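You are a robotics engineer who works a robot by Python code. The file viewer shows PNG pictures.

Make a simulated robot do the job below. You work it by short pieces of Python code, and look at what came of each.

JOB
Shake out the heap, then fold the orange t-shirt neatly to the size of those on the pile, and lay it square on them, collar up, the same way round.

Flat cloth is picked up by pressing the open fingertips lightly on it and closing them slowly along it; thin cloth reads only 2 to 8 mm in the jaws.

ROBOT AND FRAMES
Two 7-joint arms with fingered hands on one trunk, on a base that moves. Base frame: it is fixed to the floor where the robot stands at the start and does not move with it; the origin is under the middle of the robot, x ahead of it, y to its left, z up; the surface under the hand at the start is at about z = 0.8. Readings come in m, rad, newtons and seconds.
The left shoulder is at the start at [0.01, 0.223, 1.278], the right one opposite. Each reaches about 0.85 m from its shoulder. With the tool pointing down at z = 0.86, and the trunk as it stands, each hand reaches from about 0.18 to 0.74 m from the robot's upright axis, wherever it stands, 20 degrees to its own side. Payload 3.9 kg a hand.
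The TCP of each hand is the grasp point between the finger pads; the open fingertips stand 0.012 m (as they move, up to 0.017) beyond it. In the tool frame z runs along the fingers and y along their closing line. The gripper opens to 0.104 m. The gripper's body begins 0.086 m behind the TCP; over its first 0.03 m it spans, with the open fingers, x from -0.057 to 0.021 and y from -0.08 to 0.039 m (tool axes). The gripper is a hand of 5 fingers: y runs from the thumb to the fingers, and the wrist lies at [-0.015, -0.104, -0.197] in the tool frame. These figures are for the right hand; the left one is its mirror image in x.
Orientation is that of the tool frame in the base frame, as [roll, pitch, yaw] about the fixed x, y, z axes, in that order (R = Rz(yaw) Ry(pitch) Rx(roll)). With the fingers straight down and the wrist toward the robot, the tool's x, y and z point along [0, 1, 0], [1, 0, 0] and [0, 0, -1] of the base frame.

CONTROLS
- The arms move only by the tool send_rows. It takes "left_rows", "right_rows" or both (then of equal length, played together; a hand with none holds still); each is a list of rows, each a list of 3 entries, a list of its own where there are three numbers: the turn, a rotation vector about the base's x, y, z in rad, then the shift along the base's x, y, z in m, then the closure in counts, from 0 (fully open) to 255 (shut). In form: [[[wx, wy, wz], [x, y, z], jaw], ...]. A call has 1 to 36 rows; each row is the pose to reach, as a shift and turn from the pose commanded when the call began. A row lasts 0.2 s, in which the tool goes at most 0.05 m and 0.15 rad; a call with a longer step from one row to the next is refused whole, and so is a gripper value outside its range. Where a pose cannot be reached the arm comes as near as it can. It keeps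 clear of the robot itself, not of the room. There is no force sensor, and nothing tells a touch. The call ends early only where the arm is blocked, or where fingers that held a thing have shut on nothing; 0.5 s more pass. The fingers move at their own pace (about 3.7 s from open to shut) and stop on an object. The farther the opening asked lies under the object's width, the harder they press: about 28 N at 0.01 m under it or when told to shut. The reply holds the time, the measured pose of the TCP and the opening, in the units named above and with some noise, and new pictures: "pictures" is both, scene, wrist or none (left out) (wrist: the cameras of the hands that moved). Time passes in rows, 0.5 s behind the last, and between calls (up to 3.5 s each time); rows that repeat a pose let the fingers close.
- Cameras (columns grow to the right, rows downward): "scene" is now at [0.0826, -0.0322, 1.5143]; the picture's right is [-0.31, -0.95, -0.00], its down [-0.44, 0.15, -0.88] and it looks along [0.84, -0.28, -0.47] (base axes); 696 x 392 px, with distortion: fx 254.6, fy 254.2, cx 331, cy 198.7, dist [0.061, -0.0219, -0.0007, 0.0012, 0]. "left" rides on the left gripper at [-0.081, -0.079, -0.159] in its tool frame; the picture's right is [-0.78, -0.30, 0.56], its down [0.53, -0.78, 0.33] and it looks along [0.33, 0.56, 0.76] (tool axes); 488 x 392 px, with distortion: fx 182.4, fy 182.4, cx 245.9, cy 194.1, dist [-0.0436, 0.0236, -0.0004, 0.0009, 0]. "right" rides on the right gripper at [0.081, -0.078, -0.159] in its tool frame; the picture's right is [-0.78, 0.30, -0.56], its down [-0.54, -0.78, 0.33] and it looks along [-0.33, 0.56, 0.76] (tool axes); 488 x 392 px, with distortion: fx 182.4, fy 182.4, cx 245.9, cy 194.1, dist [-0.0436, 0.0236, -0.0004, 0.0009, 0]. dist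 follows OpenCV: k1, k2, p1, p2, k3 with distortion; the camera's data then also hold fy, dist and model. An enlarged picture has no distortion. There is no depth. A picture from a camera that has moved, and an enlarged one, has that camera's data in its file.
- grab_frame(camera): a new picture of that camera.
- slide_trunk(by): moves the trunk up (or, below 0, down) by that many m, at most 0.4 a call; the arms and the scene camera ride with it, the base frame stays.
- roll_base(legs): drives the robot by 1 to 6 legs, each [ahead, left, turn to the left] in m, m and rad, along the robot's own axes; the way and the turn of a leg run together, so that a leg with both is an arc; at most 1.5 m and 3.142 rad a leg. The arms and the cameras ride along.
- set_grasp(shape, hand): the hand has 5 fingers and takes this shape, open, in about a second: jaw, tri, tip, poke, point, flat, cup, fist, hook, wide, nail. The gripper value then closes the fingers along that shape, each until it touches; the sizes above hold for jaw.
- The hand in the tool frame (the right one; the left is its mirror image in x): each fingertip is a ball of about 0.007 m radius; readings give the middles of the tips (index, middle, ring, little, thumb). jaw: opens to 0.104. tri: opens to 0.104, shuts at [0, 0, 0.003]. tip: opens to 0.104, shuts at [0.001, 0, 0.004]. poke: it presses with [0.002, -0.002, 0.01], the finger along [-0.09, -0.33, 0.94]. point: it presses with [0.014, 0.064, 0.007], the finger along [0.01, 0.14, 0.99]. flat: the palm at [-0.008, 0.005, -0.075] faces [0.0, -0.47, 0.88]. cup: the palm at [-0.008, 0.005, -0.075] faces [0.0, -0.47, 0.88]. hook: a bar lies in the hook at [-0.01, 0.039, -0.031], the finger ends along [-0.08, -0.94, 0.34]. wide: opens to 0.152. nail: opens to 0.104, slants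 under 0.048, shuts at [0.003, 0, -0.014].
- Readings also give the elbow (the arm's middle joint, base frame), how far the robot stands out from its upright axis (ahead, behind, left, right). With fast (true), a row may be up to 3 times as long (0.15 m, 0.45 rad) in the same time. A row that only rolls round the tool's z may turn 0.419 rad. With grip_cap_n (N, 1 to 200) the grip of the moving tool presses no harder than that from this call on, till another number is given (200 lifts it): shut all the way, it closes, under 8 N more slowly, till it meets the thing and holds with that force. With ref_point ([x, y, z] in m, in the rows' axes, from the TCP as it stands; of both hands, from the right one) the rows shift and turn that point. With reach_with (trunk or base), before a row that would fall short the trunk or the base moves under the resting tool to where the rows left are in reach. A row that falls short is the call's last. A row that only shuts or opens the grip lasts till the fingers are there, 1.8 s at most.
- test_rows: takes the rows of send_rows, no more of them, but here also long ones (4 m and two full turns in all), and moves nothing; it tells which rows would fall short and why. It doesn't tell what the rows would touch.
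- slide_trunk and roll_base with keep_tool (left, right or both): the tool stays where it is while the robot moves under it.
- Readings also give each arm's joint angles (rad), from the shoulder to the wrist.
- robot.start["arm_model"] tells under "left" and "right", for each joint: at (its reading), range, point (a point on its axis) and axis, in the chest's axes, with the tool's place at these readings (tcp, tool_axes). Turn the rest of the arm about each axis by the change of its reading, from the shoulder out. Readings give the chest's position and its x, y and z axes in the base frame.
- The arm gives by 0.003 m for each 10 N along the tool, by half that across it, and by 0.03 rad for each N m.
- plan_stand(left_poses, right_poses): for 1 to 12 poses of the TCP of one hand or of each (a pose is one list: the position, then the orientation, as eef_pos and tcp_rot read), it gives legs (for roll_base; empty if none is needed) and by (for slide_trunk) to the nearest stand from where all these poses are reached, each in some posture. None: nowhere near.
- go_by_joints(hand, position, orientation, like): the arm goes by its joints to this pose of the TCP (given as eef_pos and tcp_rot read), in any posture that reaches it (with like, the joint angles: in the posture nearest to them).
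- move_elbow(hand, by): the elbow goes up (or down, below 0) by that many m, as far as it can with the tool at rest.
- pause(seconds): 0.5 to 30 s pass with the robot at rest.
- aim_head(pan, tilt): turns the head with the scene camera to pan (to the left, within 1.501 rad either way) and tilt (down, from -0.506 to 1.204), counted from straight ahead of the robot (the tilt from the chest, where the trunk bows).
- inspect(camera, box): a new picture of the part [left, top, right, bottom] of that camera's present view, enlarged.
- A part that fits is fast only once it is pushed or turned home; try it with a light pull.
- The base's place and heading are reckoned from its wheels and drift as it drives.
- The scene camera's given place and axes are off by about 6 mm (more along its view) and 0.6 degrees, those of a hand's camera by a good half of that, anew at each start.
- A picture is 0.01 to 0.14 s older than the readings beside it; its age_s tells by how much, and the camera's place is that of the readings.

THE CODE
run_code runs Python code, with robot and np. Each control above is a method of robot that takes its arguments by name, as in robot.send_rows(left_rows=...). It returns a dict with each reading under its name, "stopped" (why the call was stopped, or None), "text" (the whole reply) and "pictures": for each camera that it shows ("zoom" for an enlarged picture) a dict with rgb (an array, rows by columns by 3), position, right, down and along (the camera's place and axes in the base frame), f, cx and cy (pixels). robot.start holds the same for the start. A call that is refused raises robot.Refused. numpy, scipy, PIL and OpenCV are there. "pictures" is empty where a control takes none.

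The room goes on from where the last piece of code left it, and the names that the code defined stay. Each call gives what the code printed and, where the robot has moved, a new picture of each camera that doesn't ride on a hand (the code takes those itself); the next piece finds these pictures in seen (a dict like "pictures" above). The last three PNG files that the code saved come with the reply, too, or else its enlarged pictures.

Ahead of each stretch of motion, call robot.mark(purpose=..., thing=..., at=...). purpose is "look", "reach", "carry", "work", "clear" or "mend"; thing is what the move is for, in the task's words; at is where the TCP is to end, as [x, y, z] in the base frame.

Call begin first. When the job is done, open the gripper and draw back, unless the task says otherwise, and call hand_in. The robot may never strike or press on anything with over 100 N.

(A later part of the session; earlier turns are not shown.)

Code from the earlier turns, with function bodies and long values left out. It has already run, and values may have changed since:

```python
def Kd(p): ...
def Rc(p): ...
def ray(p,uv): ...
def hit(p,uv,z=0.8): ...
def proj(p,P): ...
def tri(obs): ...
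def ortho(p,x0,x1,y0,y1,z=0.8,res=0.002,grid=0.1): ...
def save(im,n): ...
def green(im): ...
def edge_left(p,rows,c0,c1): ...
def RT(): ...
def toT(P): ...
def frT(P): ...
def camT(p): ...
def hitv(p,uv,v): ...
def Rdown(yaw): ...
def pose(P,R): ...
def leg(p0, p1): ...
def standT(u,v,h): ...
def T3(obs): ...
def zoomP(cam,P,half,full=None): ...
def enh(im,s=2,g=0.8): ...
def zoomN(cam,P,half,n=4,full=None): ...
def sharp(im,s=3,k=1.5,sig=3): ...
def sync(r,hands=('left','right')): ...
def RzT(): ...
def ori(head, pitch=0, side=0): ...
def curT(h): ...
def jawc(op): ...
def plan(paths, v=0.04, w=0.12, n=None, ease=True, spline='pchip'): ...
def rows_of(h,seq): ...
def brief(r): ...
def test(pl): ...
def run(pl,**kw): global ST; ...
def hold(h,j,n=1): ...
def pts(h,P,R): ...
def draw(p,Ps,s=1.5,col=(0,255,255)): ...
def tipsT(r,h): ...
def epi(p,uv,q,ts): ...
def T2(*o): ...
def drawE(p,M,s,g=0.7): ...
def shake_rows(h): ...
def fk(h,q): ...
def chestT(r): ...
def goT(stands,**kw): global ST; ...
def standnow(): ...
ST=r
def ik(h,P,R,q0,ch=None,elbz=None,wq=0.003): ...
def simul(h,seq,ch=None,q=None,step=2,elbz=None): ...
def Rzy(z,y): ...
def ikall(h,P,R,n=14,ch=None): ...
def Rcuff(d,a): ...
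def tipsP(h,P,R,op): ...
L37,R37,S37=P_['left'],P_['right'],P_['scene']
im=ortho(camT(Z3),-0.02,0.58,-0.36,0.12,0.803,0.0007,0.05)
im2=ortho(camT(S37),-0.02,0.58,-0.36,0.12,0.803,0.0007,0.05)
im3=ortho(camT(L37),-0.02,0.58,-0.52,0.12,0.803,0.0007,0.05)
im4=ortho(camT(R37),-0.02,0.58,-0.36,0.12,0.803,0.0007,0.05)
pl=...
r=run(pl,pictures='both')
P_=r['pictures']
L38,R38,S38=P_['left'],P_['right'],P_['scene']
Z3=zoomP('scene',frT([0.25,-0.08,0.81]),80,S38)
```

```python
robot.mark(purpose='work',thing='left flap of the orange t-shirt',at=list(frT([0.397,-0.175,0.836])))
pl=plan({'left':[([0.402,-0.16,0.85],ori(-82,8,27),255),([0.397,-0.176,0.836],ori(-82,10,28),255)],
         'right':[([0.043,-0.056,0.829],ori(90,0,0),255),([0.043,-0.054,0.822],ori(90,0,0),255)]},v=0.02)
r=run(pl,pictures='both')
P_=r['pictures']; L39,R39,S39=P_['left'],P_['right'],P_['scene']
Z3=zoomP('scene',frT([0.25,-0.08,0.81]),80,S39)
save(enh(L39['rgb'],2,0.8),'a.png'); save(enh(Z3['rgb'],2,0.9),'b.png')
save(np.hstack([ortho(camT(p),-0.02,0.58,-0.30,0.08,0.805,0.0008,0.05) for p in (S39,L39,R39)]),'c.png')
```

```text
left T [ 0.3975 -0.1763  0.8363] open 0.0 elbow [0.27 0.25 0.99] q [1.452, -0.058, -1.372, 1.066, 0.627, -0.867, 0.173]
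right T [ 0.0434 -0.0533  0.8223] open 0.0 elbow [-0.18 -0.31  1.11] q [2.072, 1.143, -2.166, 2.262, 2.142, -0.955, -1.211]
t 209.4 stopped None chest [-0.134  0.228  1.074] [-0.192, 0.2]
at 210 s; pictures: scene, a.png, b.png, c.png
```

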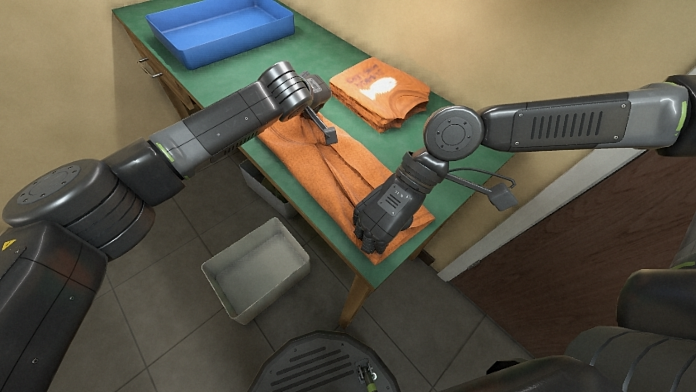

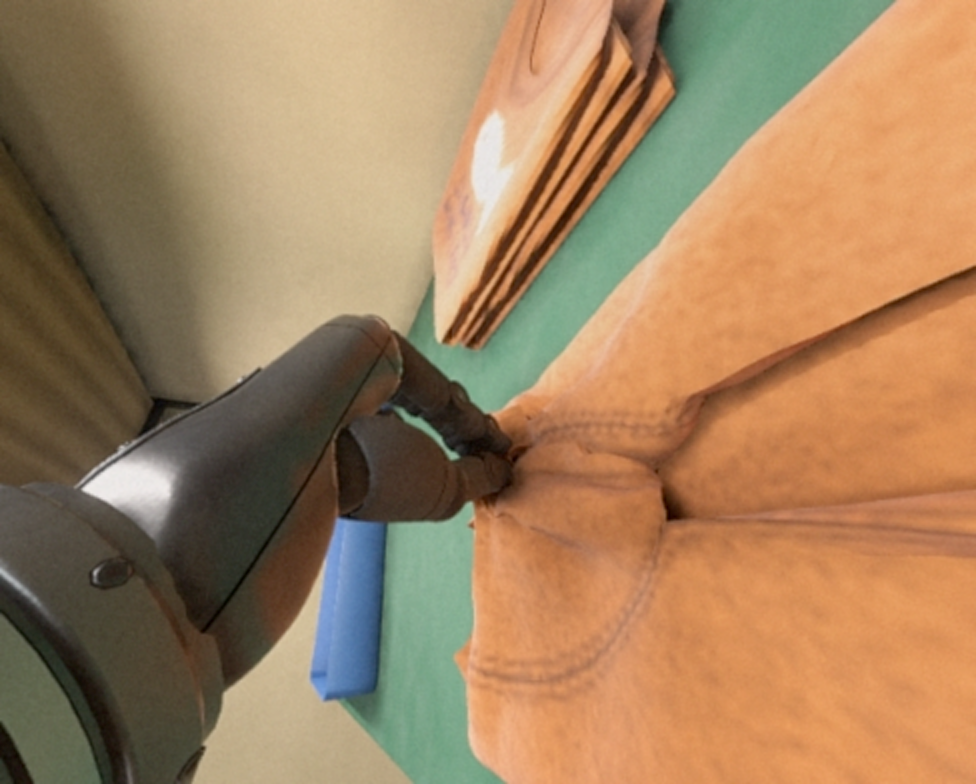

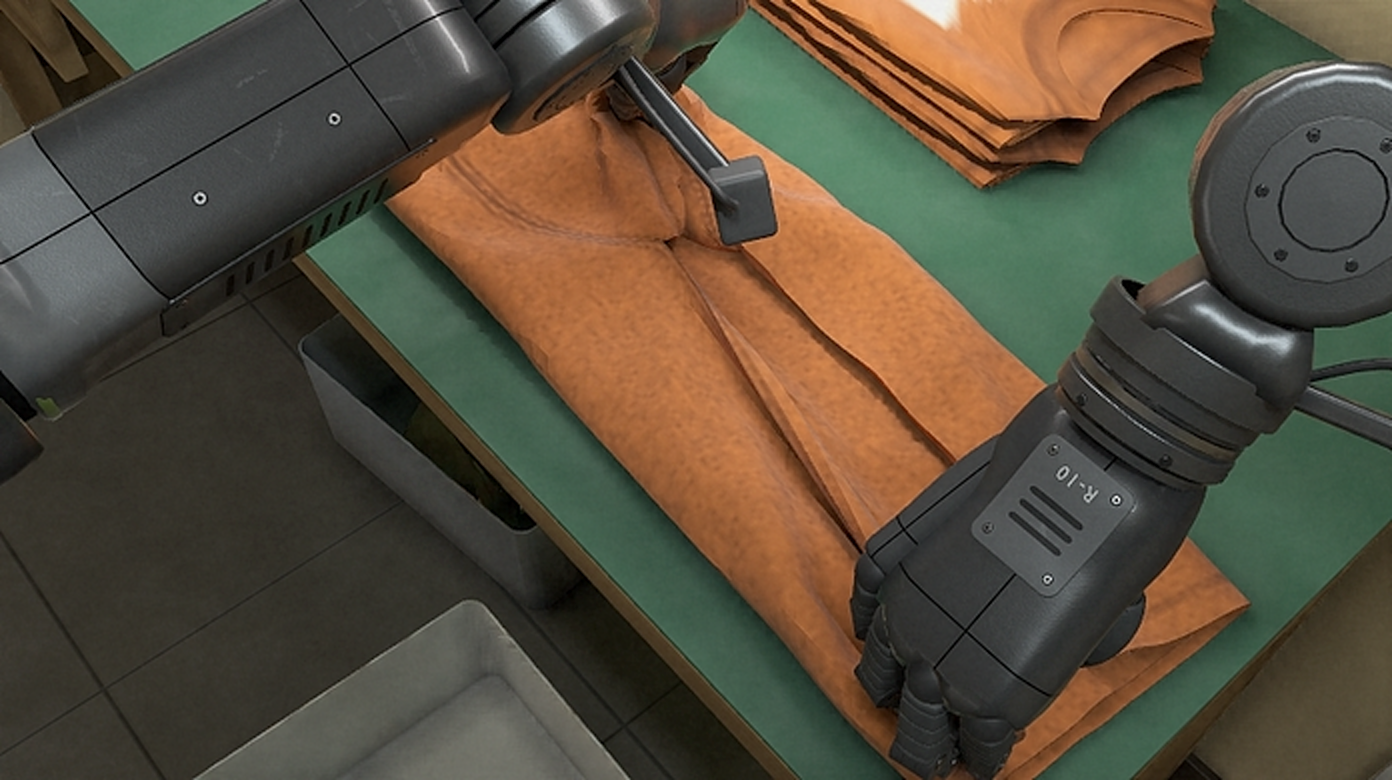

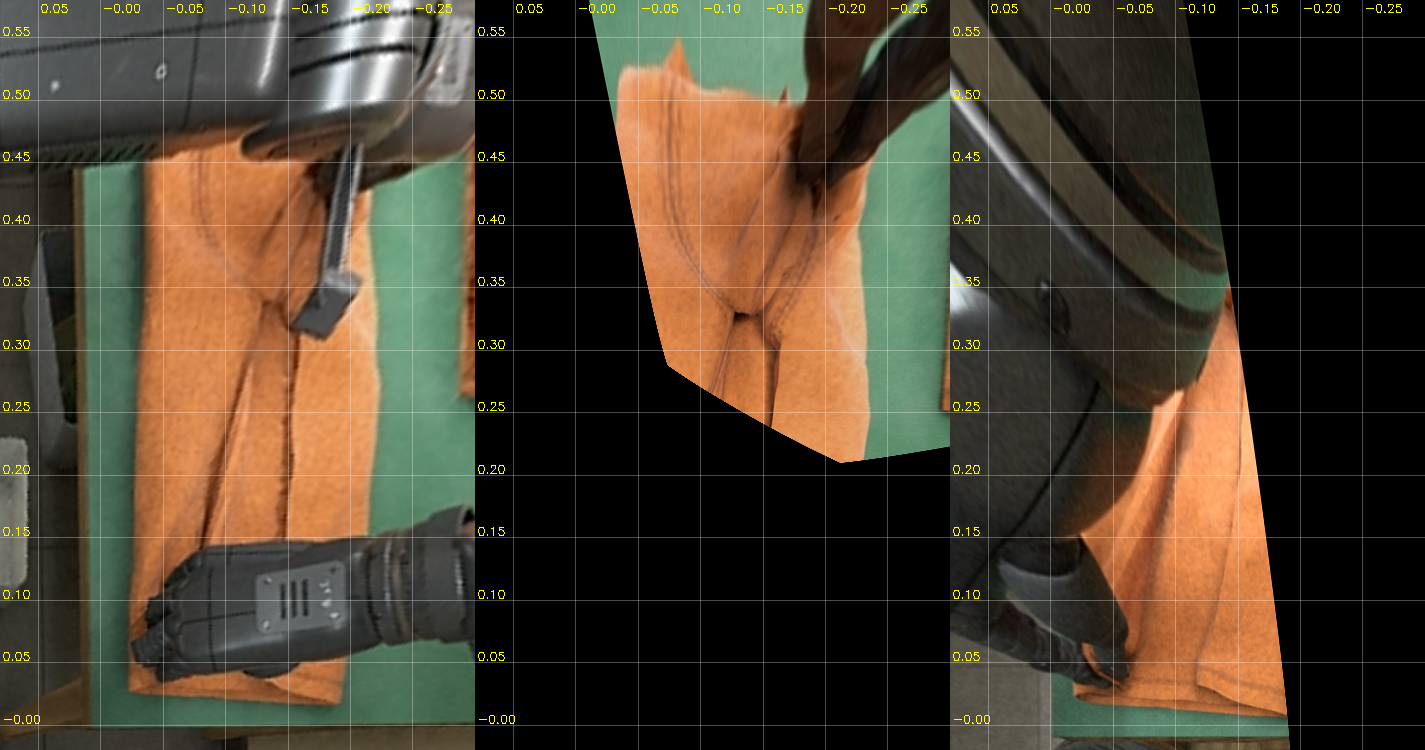

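```python
o=jawc(0.035)
PLs=[0.485,-0.052,0.875]; RLs=ori(-25,3,0); PRs=[0.45,-0.213,0.875]; RRs=ori(15,3,0)
pl=plan({'left':[([0.398,-0.178,0.862],ori(-82,10,26),o),([0.43,-0.13,0.89],ori(-60,8,15),o),([0.47,-0.07,0.89],ori(-35,5,5),o),(PLs,RLs,jawc(0.04))],
         'right':[([0.043,-0.056,0.855],ori(88,0,0),o),([0.14,-0.11,0.885],ori(60,5,0),o),([0.33,-0.19,0.885],ori(28,5,0),o),(PRs,RRs,jawc(0.04))]},v=0.045)
t=test(pl); simul('right',pl['right'],step=2); simul('left',pl['left'],step=3)
for i in range(0,len(pl['left']),2):
    a=pts('left',*pl['left'][i][:2]); b=pts('right',*pl['right'][i][:2]); print(i,a['cam'].round(3),b['cam'].round(3),b['wrist'].round(3),np.linalg.norm(a['cam']-b['cam']).round(3))
```

```text
14 rows: every row is in reach
[ 0.043 -0.055  0.847] err 0.0000 elb [-0.2  -0.31  1.12] [ 2.13  1.18 -2.14  2.28  2.18 -1.   -1.18]
[ 0.066 -0.072  0.875] err 0.0000 elb [-0.22 -0.31  1.12] [ 2.19  1.24 -2.11  2.23  2.22 -0.99 -1.05]
[ 0.125 -0.102  0.885] err 0.0000 elb [-0.2  -0.31  1.12] [ 2.18  1.18 -2.1   2.07  2.25 -0.9  -0.96]
[ 0.191 -0.135  0.885] err 0.0000 elb [-0.16 -0.31  1.13] [ 2.15  1.07 -2.11  1.89  2.25 -0.78 -0.83]
[ 0.275 -0.172  0.885] err 0.0000 elb [-0.11 -0.3   1.14] [ 2.1   0.89 -2.12  1.63  2.26 -0.69 -0.69]
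[ 0.359 -0.197  0.884] err 0.0000 elb [-0.04 -0.27  1.14] [ 2.04  0.67 -2.13  1.31  2.29 -0.65 -0.56]
[ 0.435 -0.211  0.877] err 0.0000 elb [ 0.03 -0.22  1.12] [ 1.92  0.42 -2.1   0.9   2.34 -0.72 -0.53]
[ 0.45  -0.213  0.875] err 0.0000 elb [ 0.05 -0.21  1.11] [ 1.89  0.36 -2.09  0.78  2.36 -0.75 -0.54]
[ 0.398 -0.178  0.856] err 0.0000 elb [0.27 0.25 1.  ] [ 1.48 -0.07 -1.35  1.05  0.68 -0.89  0.14]
[ 0.416 -0.151  0.886] err 0.0000 elb [0.27 0.25 1.02] [ 1.53 -0.04 -1.28  1.06  0.71 -1.06  0.32]
[ 0.443 -0.11   0.89 ] err 0.0000 elb [0.28 0.27 1.02] [ 1.53  0.02 -1.23  1.09  0.69 -1.19  0.52]
[ 0.468 -0.073  0.89 ] err 0.0000 elb [0.29 0.28 1.01] [ 1.52  0.07 -1.18  1.09  0.66 -1.3   0.72]
[ 0.483 -0.054  0.878] err 0.0000 elb [0.29 0.29 1.01] [ 1.5   0.09 -1.15  1.07  0.65 -1.34  0.86]
[ 0.485 -0.052  0.875] err 0.0000 elb [0.29 0.29 1.01] [ 1.49  0.09 -1.15  1.06  0.64 -1.34  0.87]
0 [ 0.242 -0.103  0.946] [-0.04  -0.132  1.006] [ 0.056 -0.159  1.044] 0.289
2 [ 0.251 -0.111  0.984] [-0.033 -0.135  1.031] [ 0.054 -0.183  1.068] 0.289
4 [ 0.272 -0.107  1.007] [ 0.011 -0.147  1.037] [ 0.085 -0.215  1.073] 0.266
6 [ 0.295 -0.103  1.018] [ 0.069 -0.154  1.037] [ 0.125 -0.237  1.072] 0.232
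8 [ 0.323 -0.096  1.028] [ 0.152 -0.162  1.037] [ 0.187 -0.256  1.072] 0.183
10 [ 0.349 -0.092  1.035] [ 0.243 -0.162  1.036] [ 0.257 -0.261  1.072] 0.127
12 [ 0.368 -0.089  1.031] [ 0.327 -0.159  1.031] [ 0.329 -0.258  1.068] 0.081
at 211 s; pictures: scene
```

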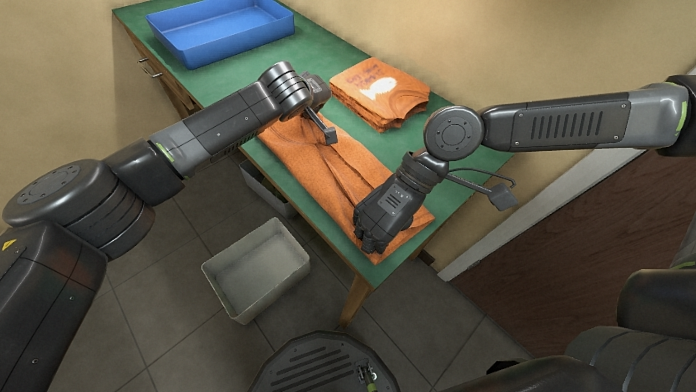

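```python
robot.mark(purpose='clear',thing='left flap of the orange t-shirt',at=list(frT([0.40,-0.175,0.865])))
r=run({'left':hold('left',jawc(0.028)),'right':hold('right',jawc(0.028))})
robot.mark(purpose='reach',thing='shoulder corners of the orange t-shirt',at=list(frT([0.47,-0.06,0.885])))
pl=plan({'left':[([0.398,-0.178,0.864],ori(-82,10,26),o),([0.425,-0.135,0.885],ori(-62,8,16),o),([0.465,-0.065,0.885],ori(-35,6,5),jawc(0.04))],
         'right':[([0.043,-0.056,0.855],ori(88,0,0),o),([0.12,-0.10,0.872],ori(62,8,0),o),([0.27,-0.17,0.872],ori(32,15,0),jawc(0.04))]},v=0.04)
r=run(pl,pictures='both')
P_=r['pictures']; L40,R40,S40=P_['left'],P_['right'],P_['scene']
Z3=zoomP('scene',frT([0.25,-0.08,0.81]),80,S40)
Z1=zoomP('left',frT([0.48,-0.08,0.81]),80,L40)
save(enh(Z1['rgb'],2,0.8),'a.png'); save(enh(Z3['rgb'],2,0.9),'b.png')
save(np.hstack([ortho(camT(p),-0.02,0.58,-0.30,0.08,0.805,0.0008,0.05) for p in (S40,L40,R40)]),'c.png')
```

```text
left T [ 0.3974 -0.1765  0.8361] open 0.0274 elbow [0.27 0.25 0.99] q [1.45, -0.058, -1.37, 1.066, 0.627, -0.867, 0.171]
right T [ 0.0433 -0.0533  0.8221] open 0.0286 elbow [-0.18 -0.31  1.11] q [2.072, 1.143, -2.168, 2.262, 2.142, -0.955, -1.21]
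t 212.0 stopped None chest [-0.133  0.228  1.074] [-0.192, 0.2]
left T [ 0.4651 -0.0651  0.8846] open 0.0365 elbow [0.3  0.3  1.04] q [1.621, 0.141, -1.395, 1.168, 0.799, -1.237, 0.88]
right T [ 0.271  -0.1698  0.8713] open 0.0387 elbow [-0.14 -0.31  1.12] q [2.042, 1.007, -2.11, 1.738, 2.283, -0.48, -0.735]
t 214.7 stopped None chest [-0.132  0.228  1.073] [-0.192, 0.2]
at 215 s; pictures: scene, a.png, b.png, c.png
```

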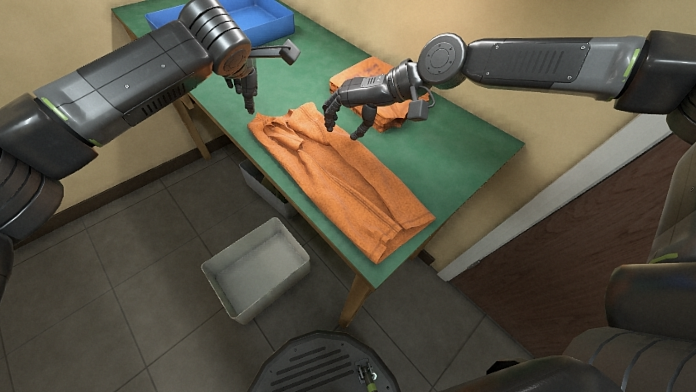

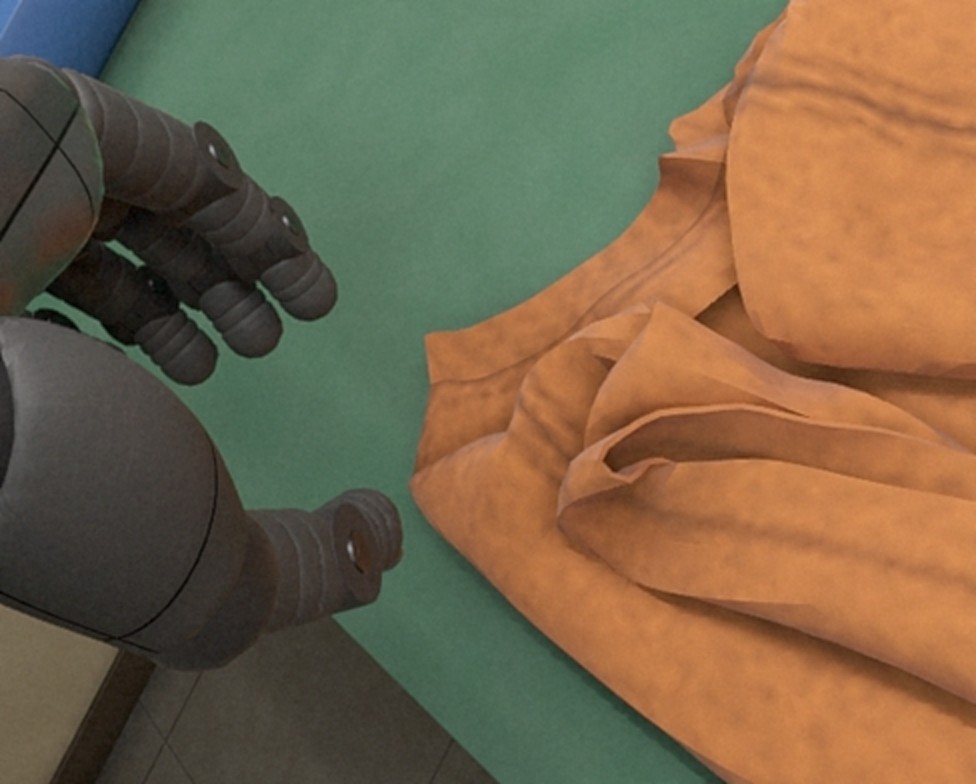

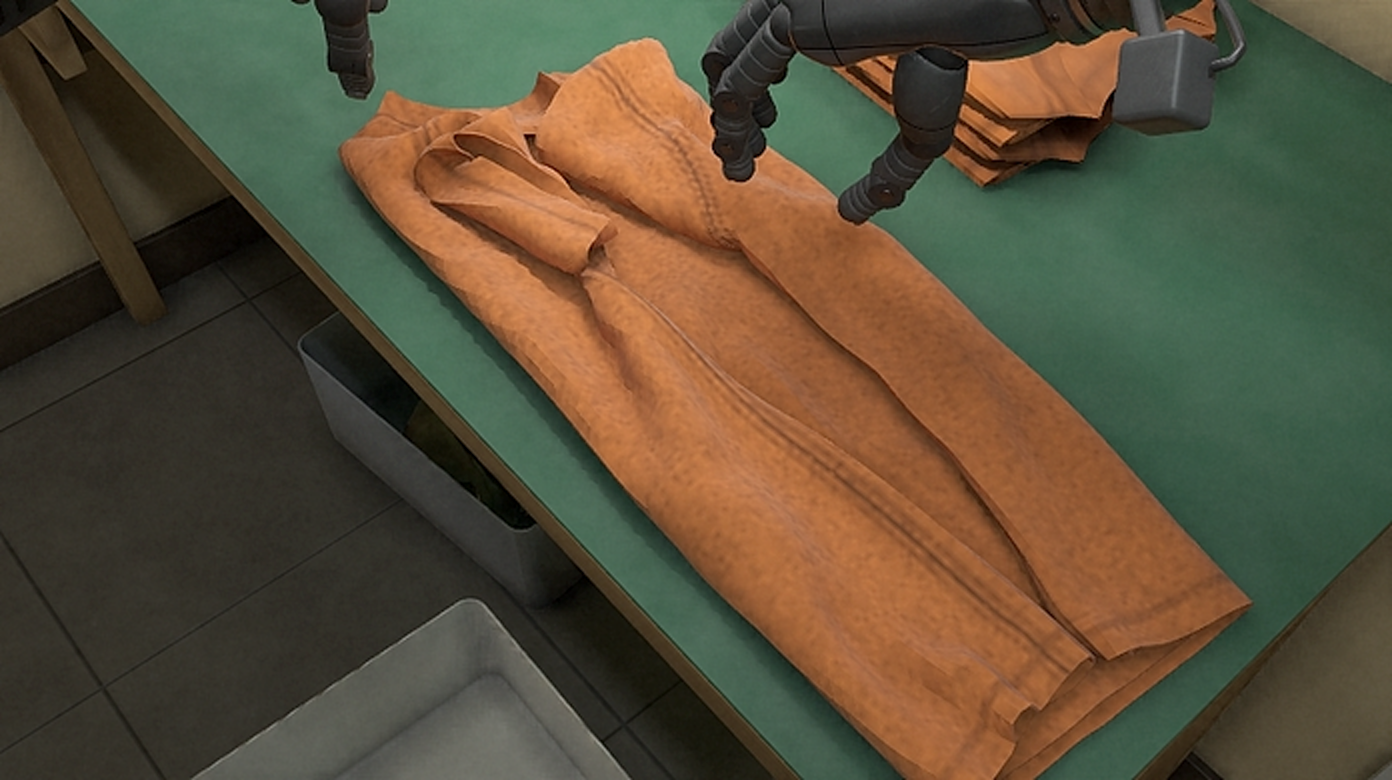

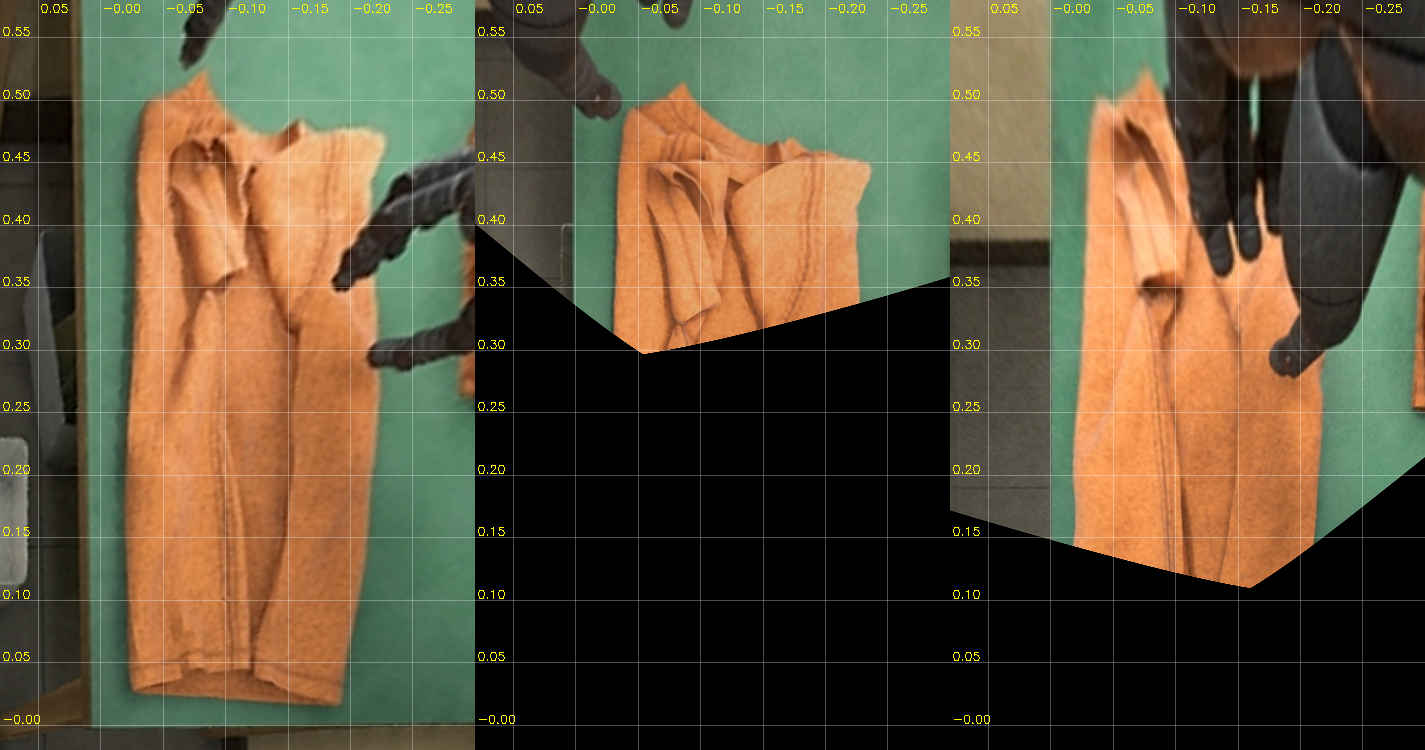

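```python
Z1=zoomP('left',frT([0.41,-0.08,0.82]),55,L40); Z2=zoomP('right',frT([0.41,-0.08,0.82]),45,R40); Z3=zoomP('scene',frT([0.42,-0.10,0.82]),28,S40)
save(enh(Z1['rgb'],2,0.9),'a.png'); save(enh(Z2['rgb'],2,1.0),'b.png'); save(enh(Z3['rgb'],2,0.9),'c.png')
```

```text
at 215 s; pictures: a.png, b.png, c.png
```

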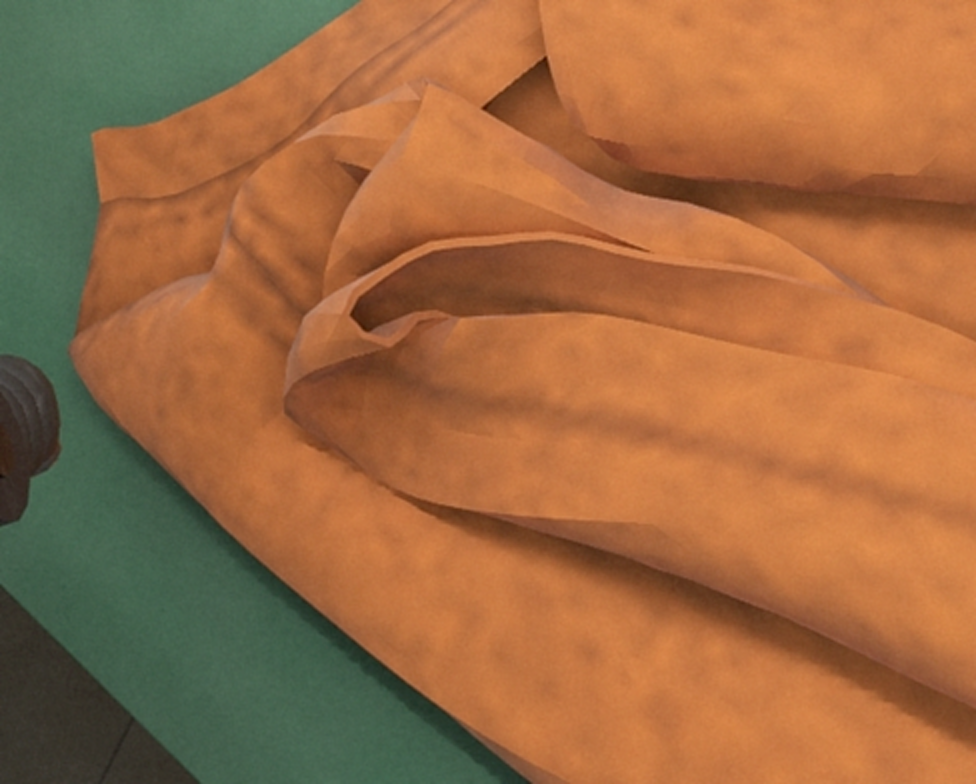

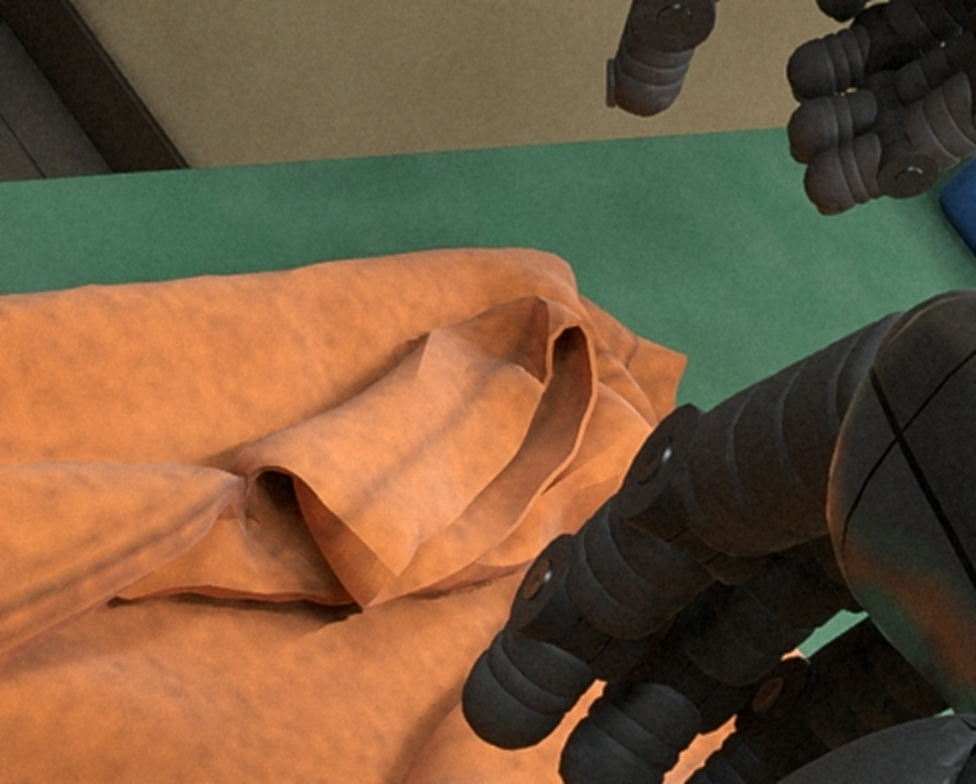

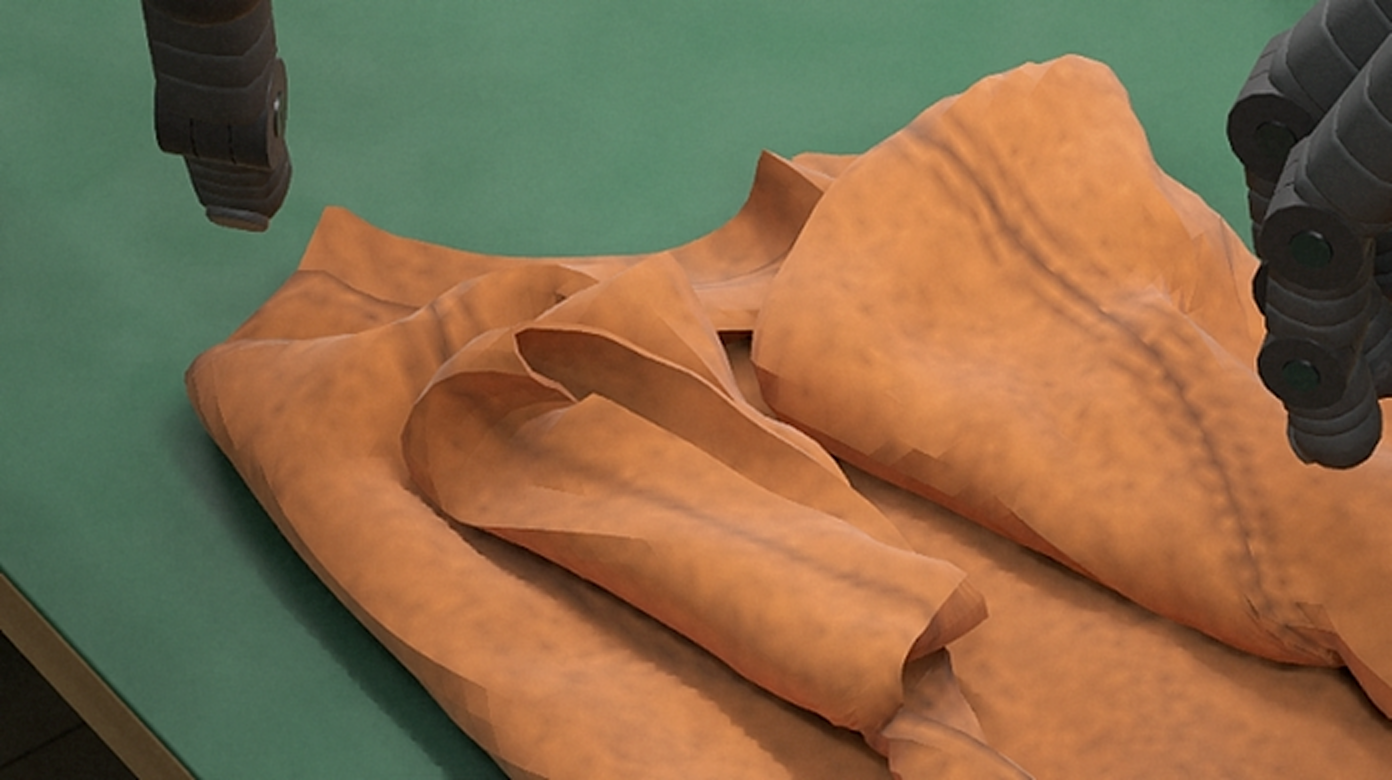

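```python
def tr(nm,a,b,c):
    o=[(p,uv,2) for p,uv in ((Z1,a),(Z2,b),(Z3,c)) if uv is not None]
    print(nm,T2(*o),[T2(o[i],o[j])[0].round(3) for i in range(len(o)) for j in range(i)])
tr('cuff top apex',(355,310),(565,328),(518,335))
tr('cuff kink',(448,318),(545,385),(578,400))
tr('HPS L',(93,133),(686,355),(330,207))
tr('collar seam L',(100,203),(637,337),(303,270))
tr('fold corner L',(70,350),(570,265),(188,372))
tr('cuff bottom',None,(398,575),(965,572))
tr('cuff bottom2',None,(365,607),(985,612))
tr('armpit',None,(245,478),(880,735))
tr('peak2',(425,83),None,(670,252))
```

```text
cuff top apex (array([ 0.4308, -0.0767,  0.8342]), array([0.0054, 0.0019, 0.0052])) [array([ 0.425, -0.079,  0.837]), array([ 0.432, -0.078,  0.834]), array([ 0.436, -0.074,  0.832])]
cuff kink (array([ 0.4227, -0.0828,  0.8241]), array([0.0055, 0.0006, 0.0055])) [array([ 0.416, -0.086,  0.829]), array([ 0.423, -0.083,  0.823]), array([ 0.431, -0.081,  0.82 ])]
HPS L (array([ 0.5116, -0.0821,  0.8109]), array([0.0045, 0.0015, 0.0033])) [array([ 0.502, -0.085,  0.817]), array([ 0.518, -0.084,  0.804]), array([ 0.515, -0.08 ,  0.81 ])]
collar seam L (array([ 0.5048, -0.0703,  0.8061]), array([0.0038, 0.0011, 0.0029])) [array([ 0.497, -0.073,  0.811]), array([ 0.508, -0.071,  0.802]), array([ 0.508, -0.069,  0.805])]
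fold corner L (array([ 0.4981, -0.0416,  0.8035]), array([0.0043, 0.0039, 0.0035])) [array([ 0.487, -0.047,  0.813]), array([ 0.5  , -0.041,  0.799]), array([ 0.505, -0.041,  0.801])]
cuff bottom (array([ 0.3534, -0.1087,  0.8185]), array([0.0017, 0.0017])) [array([ 0.353, -0.109,  0.818])]
cuff bottom2 (array([ 0.3495, -0.1098,  0.811 ]), array([0.002, 0.002])) [array([ 0.35 , -0.11 ,  0.811])]
armpit (array([ 0.3385, -0.0784,  0.8125]), array([0.0002, 0.0002])) [array([ 0.338, -0.078,  0.813])]
peak2 (array([ 0.4409, -0.1153,  0.8283]), array([0.0052, 0.0052])) [array([ 0.441, -0.115,  0.828])]
at 215 s; pictures: none, as the robot has not moved
```

```python
robot.mark(purpose='mend',thing='left sleeve of the orange t-shirt',at=list(frT([0.431,-0.074,0.838])))
RR=ori(15,2,0); o=jawc(0.028)
pl=plan({'left':[([0.495,0.01,0.895],ori(-35,5,0),jawc(0.04)),([0.505,0.035,0.895],ori(-35,5,0),jawc(0.04)),([0.505,0.035,0.895],ori(-35,5,0),jawc(0.04))],
         'right':[([0.36,-0.125,0.878],ori(22,9,0),o),([0.428,-0.077,0.868],RR,o),([0.431,-0.074,0.838],RR,o)]},v=0.035)
t=test(pl); simul('right',pl['right'],step=2)
print([np.linalg.norm(pts('left',*a[:2])['cam']-pts('right',*b[:2])['cam']).round(3) for a,b in zip(pl['left'],pl['right'])])
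if 'short' not in t['text']:
    r=run(pl,pictures='both')
    P_=r['pictures']; L41,R41,S41=P_['left'],P_['right'],P_['scene']
    Z1=zoomP('left',frT([0.43,-0.08,0.825]),45,L41); Z2=zoomP('right',frT([0.43,-0.08,0.825]),50,R41); Z3=zoomP('scene',frT([0.42,-0.10,0.82]),28,S41)
    save(enh(Z1['rgb'],2,0.9),'a.png'); save(enh(Z2['rgb'],2,0.9),'b.png'); save(enh(Z3['rgb'],2,0.9),'c.png'); print(tipsT(r,'right'))
```

```text
8 rows: every row is in reach
[ 0.285 -0.164  0.874] err 0.0000 elb [-0.12 -0.3   1.13] [ 2.07  0.95 -2.15  1.72  2.26 -0.45 -0.66]
[ 0.343 -0.135  0.878] err 0.0000 elb [-0.05 -0.27  1.17] [ 2.17  0.67 -2.31  1.61  2.22 -0.34 -0.36]
[ 0.405 -0.095  0.875] err 0.0000 elb [ 0.03 -0.2   1.19] [ 2.17  0.36 -2.38  1.39  2.27 -0.36 -0.13]
[ 0.43  -0.075  0.852] err 0.0000 elb [ 0.06 -0.17  1.18] [ 2.12  0.22 -2.42  1.26  2.29 -0.39 -0.04]
[ 0.431 -0.074  0.838] err 0.0000 elb [ 0.06 -0.17  1.17] [ 2.09  0.21 -2.43  1.25  2.28 -0.36 -0.04]
[np.float64(0.213), np.float64(0.198), np.float64(0.179), np.float64(0.15), np.float64(0.11), np.float64(0.078), np.float64(0.078), np.float64(0.085)]
left T [0.5052 0.0349 0.8948] open 0.0365 elbow [0.32 0.4  1.04] q [1.607, 0.452, -1.344, 1.375, 0.935, -1.185, 0.784]
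right T [ 0.4313 -0.0738  0.8375] open 0.0278 elbow [ 0.05 -0.19  1.14] q [1.99, 0.305, -2.194, 1.257, 1.915, -0.489, 0.152]
t 217.7 stopped None chest [-0.131  0.229  1.074] [-0.192, 0.2]
[[ 0.4499 -0.0626  0.8335]
 [ 0.4545 -0.0793  0.8345]
 [ 0.4604 -0.0946  0.8382]
 [ 0.4655 -0.1097  0.8505]
 [ 0.4103 -0.0801  0.8341]]
at 218 s; pictures: scene, a.png, b.png, c.png
```

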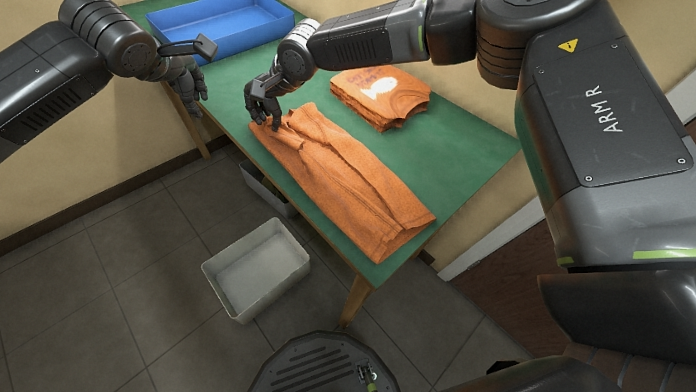

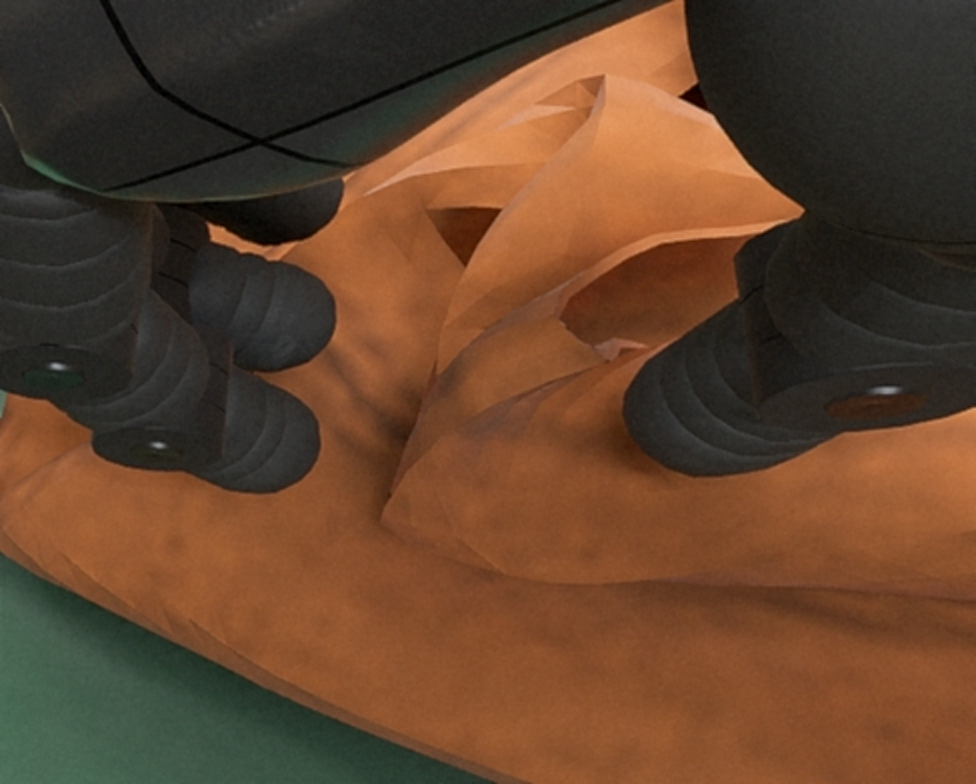

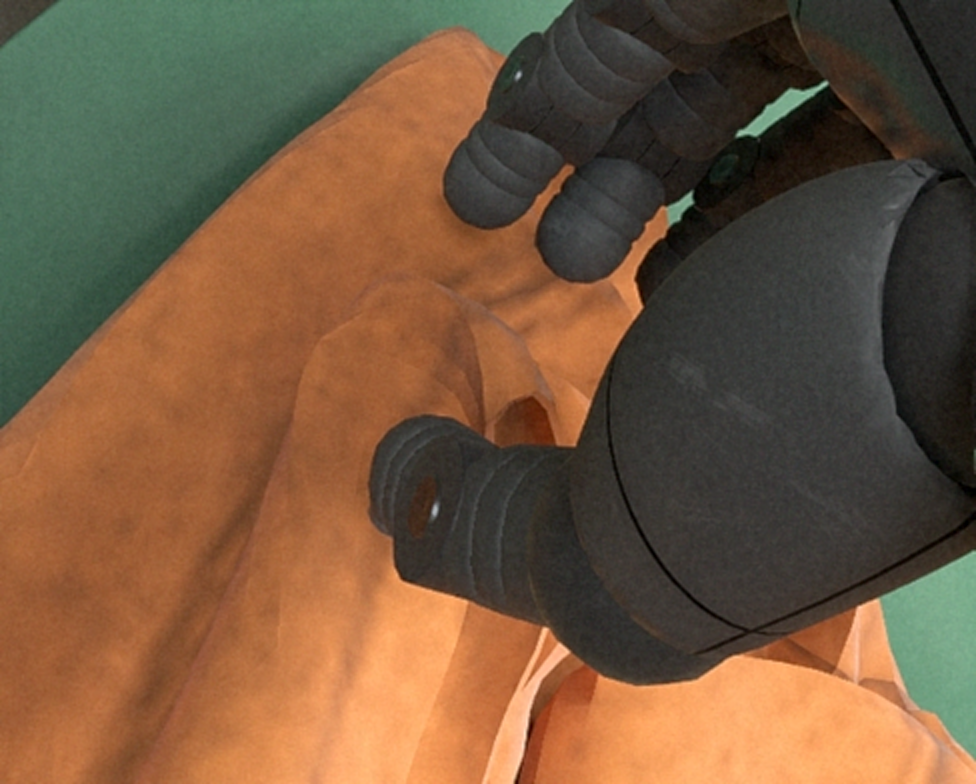

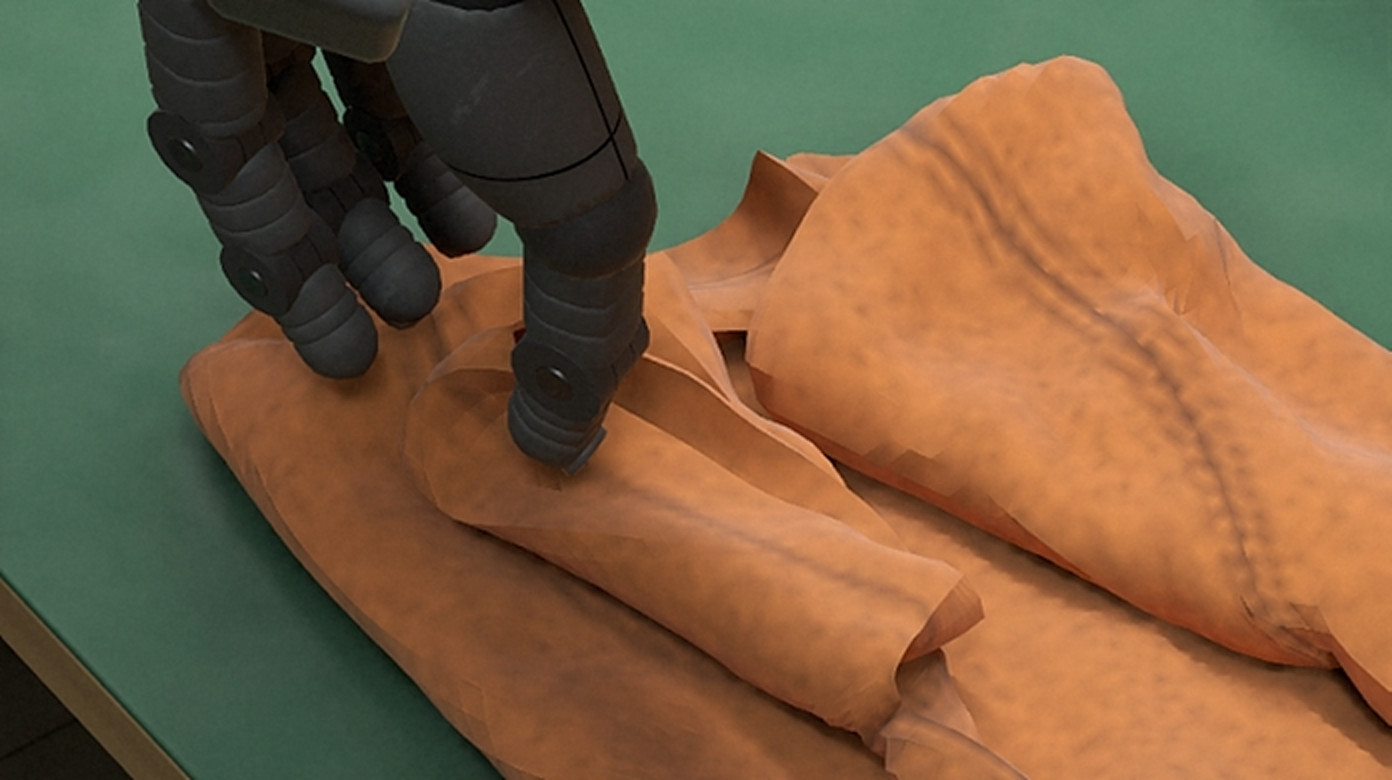

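```python
def shelfd(p):
    p=np.array(p); d=[]
    for lo,hi in (([0.01,-0.56,1.22],[1.4,-0.228,1.26]),([0.16,-0.28,1.19],[1.2,-0.228,1.22])):
        d.append(np.linalg.norm(np.maximum(0,np.maximum(np.array(lo)-p,p-np.array(hi)))))
    return min(d)
def clear(pl,h='right',ch=None,q=None):
    q=np.array(ST[h+'_joint angles']) if q is None else q; m=[9,9,9,9]; E=[]
    for P,R,j in pl[h]:
        q,e,el=ik(h,P,R,q,ch,None); w=pts(h,P,R); E.append(el)
        m=[min(m[0],shelfd(el)),min(m[1],min(shelfd(el+(w['wrist']-el)*s) for s in np.linspace(0.2,1,5))),min(m[2],shelfd(w['cam'])),min(m[3],el[1]+0.55)]
    print(h,'shelf dist elbow/forearm/cam, wall dist elbow',np.round(m,3),'last elbow',E[-1].round(2)); return m
Pg=[0.429,-0.075,0.829]
pl0={'right':[([0.43,-0.0745,0.832],RR,o),(Pg,RR,o),(Pg,RR,255),(Pg,RR,255)]}
pl=plan({'right':[(Pg,RR,255),([0.42,-0.105,0.853],ori(14,8,0),255),([0.405,-0.15,0.852],ori(12,10,0),255),([0.398,-0.178,0.84],ori(12,10,0),255)]},v=0.025)
m=clear(pl)
if m[0]>0.075:
    robot.mark(purpose='mend',thing='left sleeve of the orange t-shirt',at=list(frT([0.398,-0.178,0.84])))
    r=run(pl0)
    pl=plan({'right':[([0.42,-0.105,0.853],ori(14,8,0),255),([0.405,-0.15,0.852],ori(12,10,0),255),([0.398,-0.178,0.84],ori(12,10,0),255)]},v=0.025)
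    r=run(pl,pictures='both')
    P_=r['pictures']; R42,S42=P_['right'],P_['scene']; L42=robot.grab_frame(camera='left')['pictures']['left']
    Z1=zoomP('left',frT([0.42,-0.12,0.825]),65,L42); Z2=zoomP('right',frT([0.41,-0.15,0.825]),80,R42); Z3=zoomP('scene',frT([0.40,-0.13,0.82]),36,S42)
    save(enh(Z1['rgb'],2,0.9),'a.png'); save(enh(Z2['rgb'],2,0.9),'b.png'); save(enh(Z3['rgb'],2,0.9),'c.png')
```

```text
right shelf dist elbow/forearm/cam, wall dist elbow [0.068 0.093 0.233 0.291] last elbow [-0.01 -0.26  1.13]
at 218 s; pictures: none, as the robot has not moved
```

```python
robot.mark(purpose='mend',thing='left sleeve of the orange t-shirt',at=list(frT([0.398,-0.178,0.84])))
r=robot.move_elbow(hand='right',by=-0.06); ST=r; brief(r)
pl=plan({'right':[(Pg,RR,255),([0.42,-0.105,0.853],ori(14,8,0),255),([0.405,-0.15,0.852],ori(12,10,0),255),([0.398,-0.178,0.84],ori(12,10,0),255)]},v=0.025)
m=clear(pl)
if m[0]>0.085:
    r=run(pl0)
    pl=plan({'right':[([0.42,-0.105,0.853],ori(14,8,0),255),([0.405,-0.15,0.852],ori(12,10,0),255),([0.398,-0.178,0.84],ori(12,10,0),255)]},v=0.025)
    m=clear(pl)
    if m[0]>0.085:
        r=run(pl,pictures='both')
        P_=r['pictures']; R42,S42=P_['right'],P_['scene']; L42=robot.grab_frame(camera='left')['pictures']['left']
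        Z1=zoomP('left',frT([0.42,-0.12,0.825]),65,L42); Z2=zoomP('right',frT([0.41,-0.15,0.825]),80,R42); Z3=zoomP('scene',frT([0.40,-0.13,0.82]),36,S42)
        save(enh(Z1['rgb'],2,0.9),'a.png'); save(enh(Z2['rgb'],2,0.9),'b.png'); save(enh(Z3['rgb'],2,0.9),'c.png')
```

```text
left T [0.505  0.0348 0.895 ] open 0.0365 elbow [0.32 0.4  1.04] q [1.602, 0.45, -1.346, 1.372, 0.934, -1.18, 0.784]
right T [ 0.431  -0.0738  0.8376] open 0.0278 elbow [ 0.04 -0.22  1.08] q [1.772, 0.394, -1.799, 1.253, 1.548, -0.719, 0.216]
t 218.8 stopped None chest [-0.132  0.23   1.075] [-0.192, 0.2]
right shelf dist elbow/forearm/cam, wall dist elbow [0.136 0.133 0.233 0.277] last elbow [-0.03 -0.27  1.07]
left T [0.5049 0.0344 0.8945] open 0.0365 elbow [0.32 0.4  1.04] q [1.602, 0.45, -1.346, 1.372, 0.932, -1.18, 0.785]
right T [ 0.429  -0.0748  0.8288] open 0.0 elbow [ 0.04 -0.22  1.08] q [1.759, 0.4, -1.805, 1.26, 1.536, -0.705, 0.222]
t 221.8 stopped None chest [-0.132  0.23   1.075] [-0.192, 0.2]
right shelf dist elbow/forearm/cam, wall dist elbow [0.134 0.13  0.233 0.277] last elbow [-0.03 -0.27  1.07]
left T [0.5047 0.034  0.8945] open 0.0365 elbow [0.32 0.4  1.04] q [1.604, 0.45, -1.346, 1.372, 0.934, -1.182, 0.785]
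right T [ 0.398  -0.1774  0.8395] open 0.0 elbow [-0.03 -0.27  1.07] q [1.73, 0.677, -1.763, 1.365, 1.564, -0.576, 0.073]
t 224.5 stopped None chest [-0.132  0.229  1.075] [-0.192, 0.2]
at 225 s; pictures: scene, a.png, b.png, c.png
```

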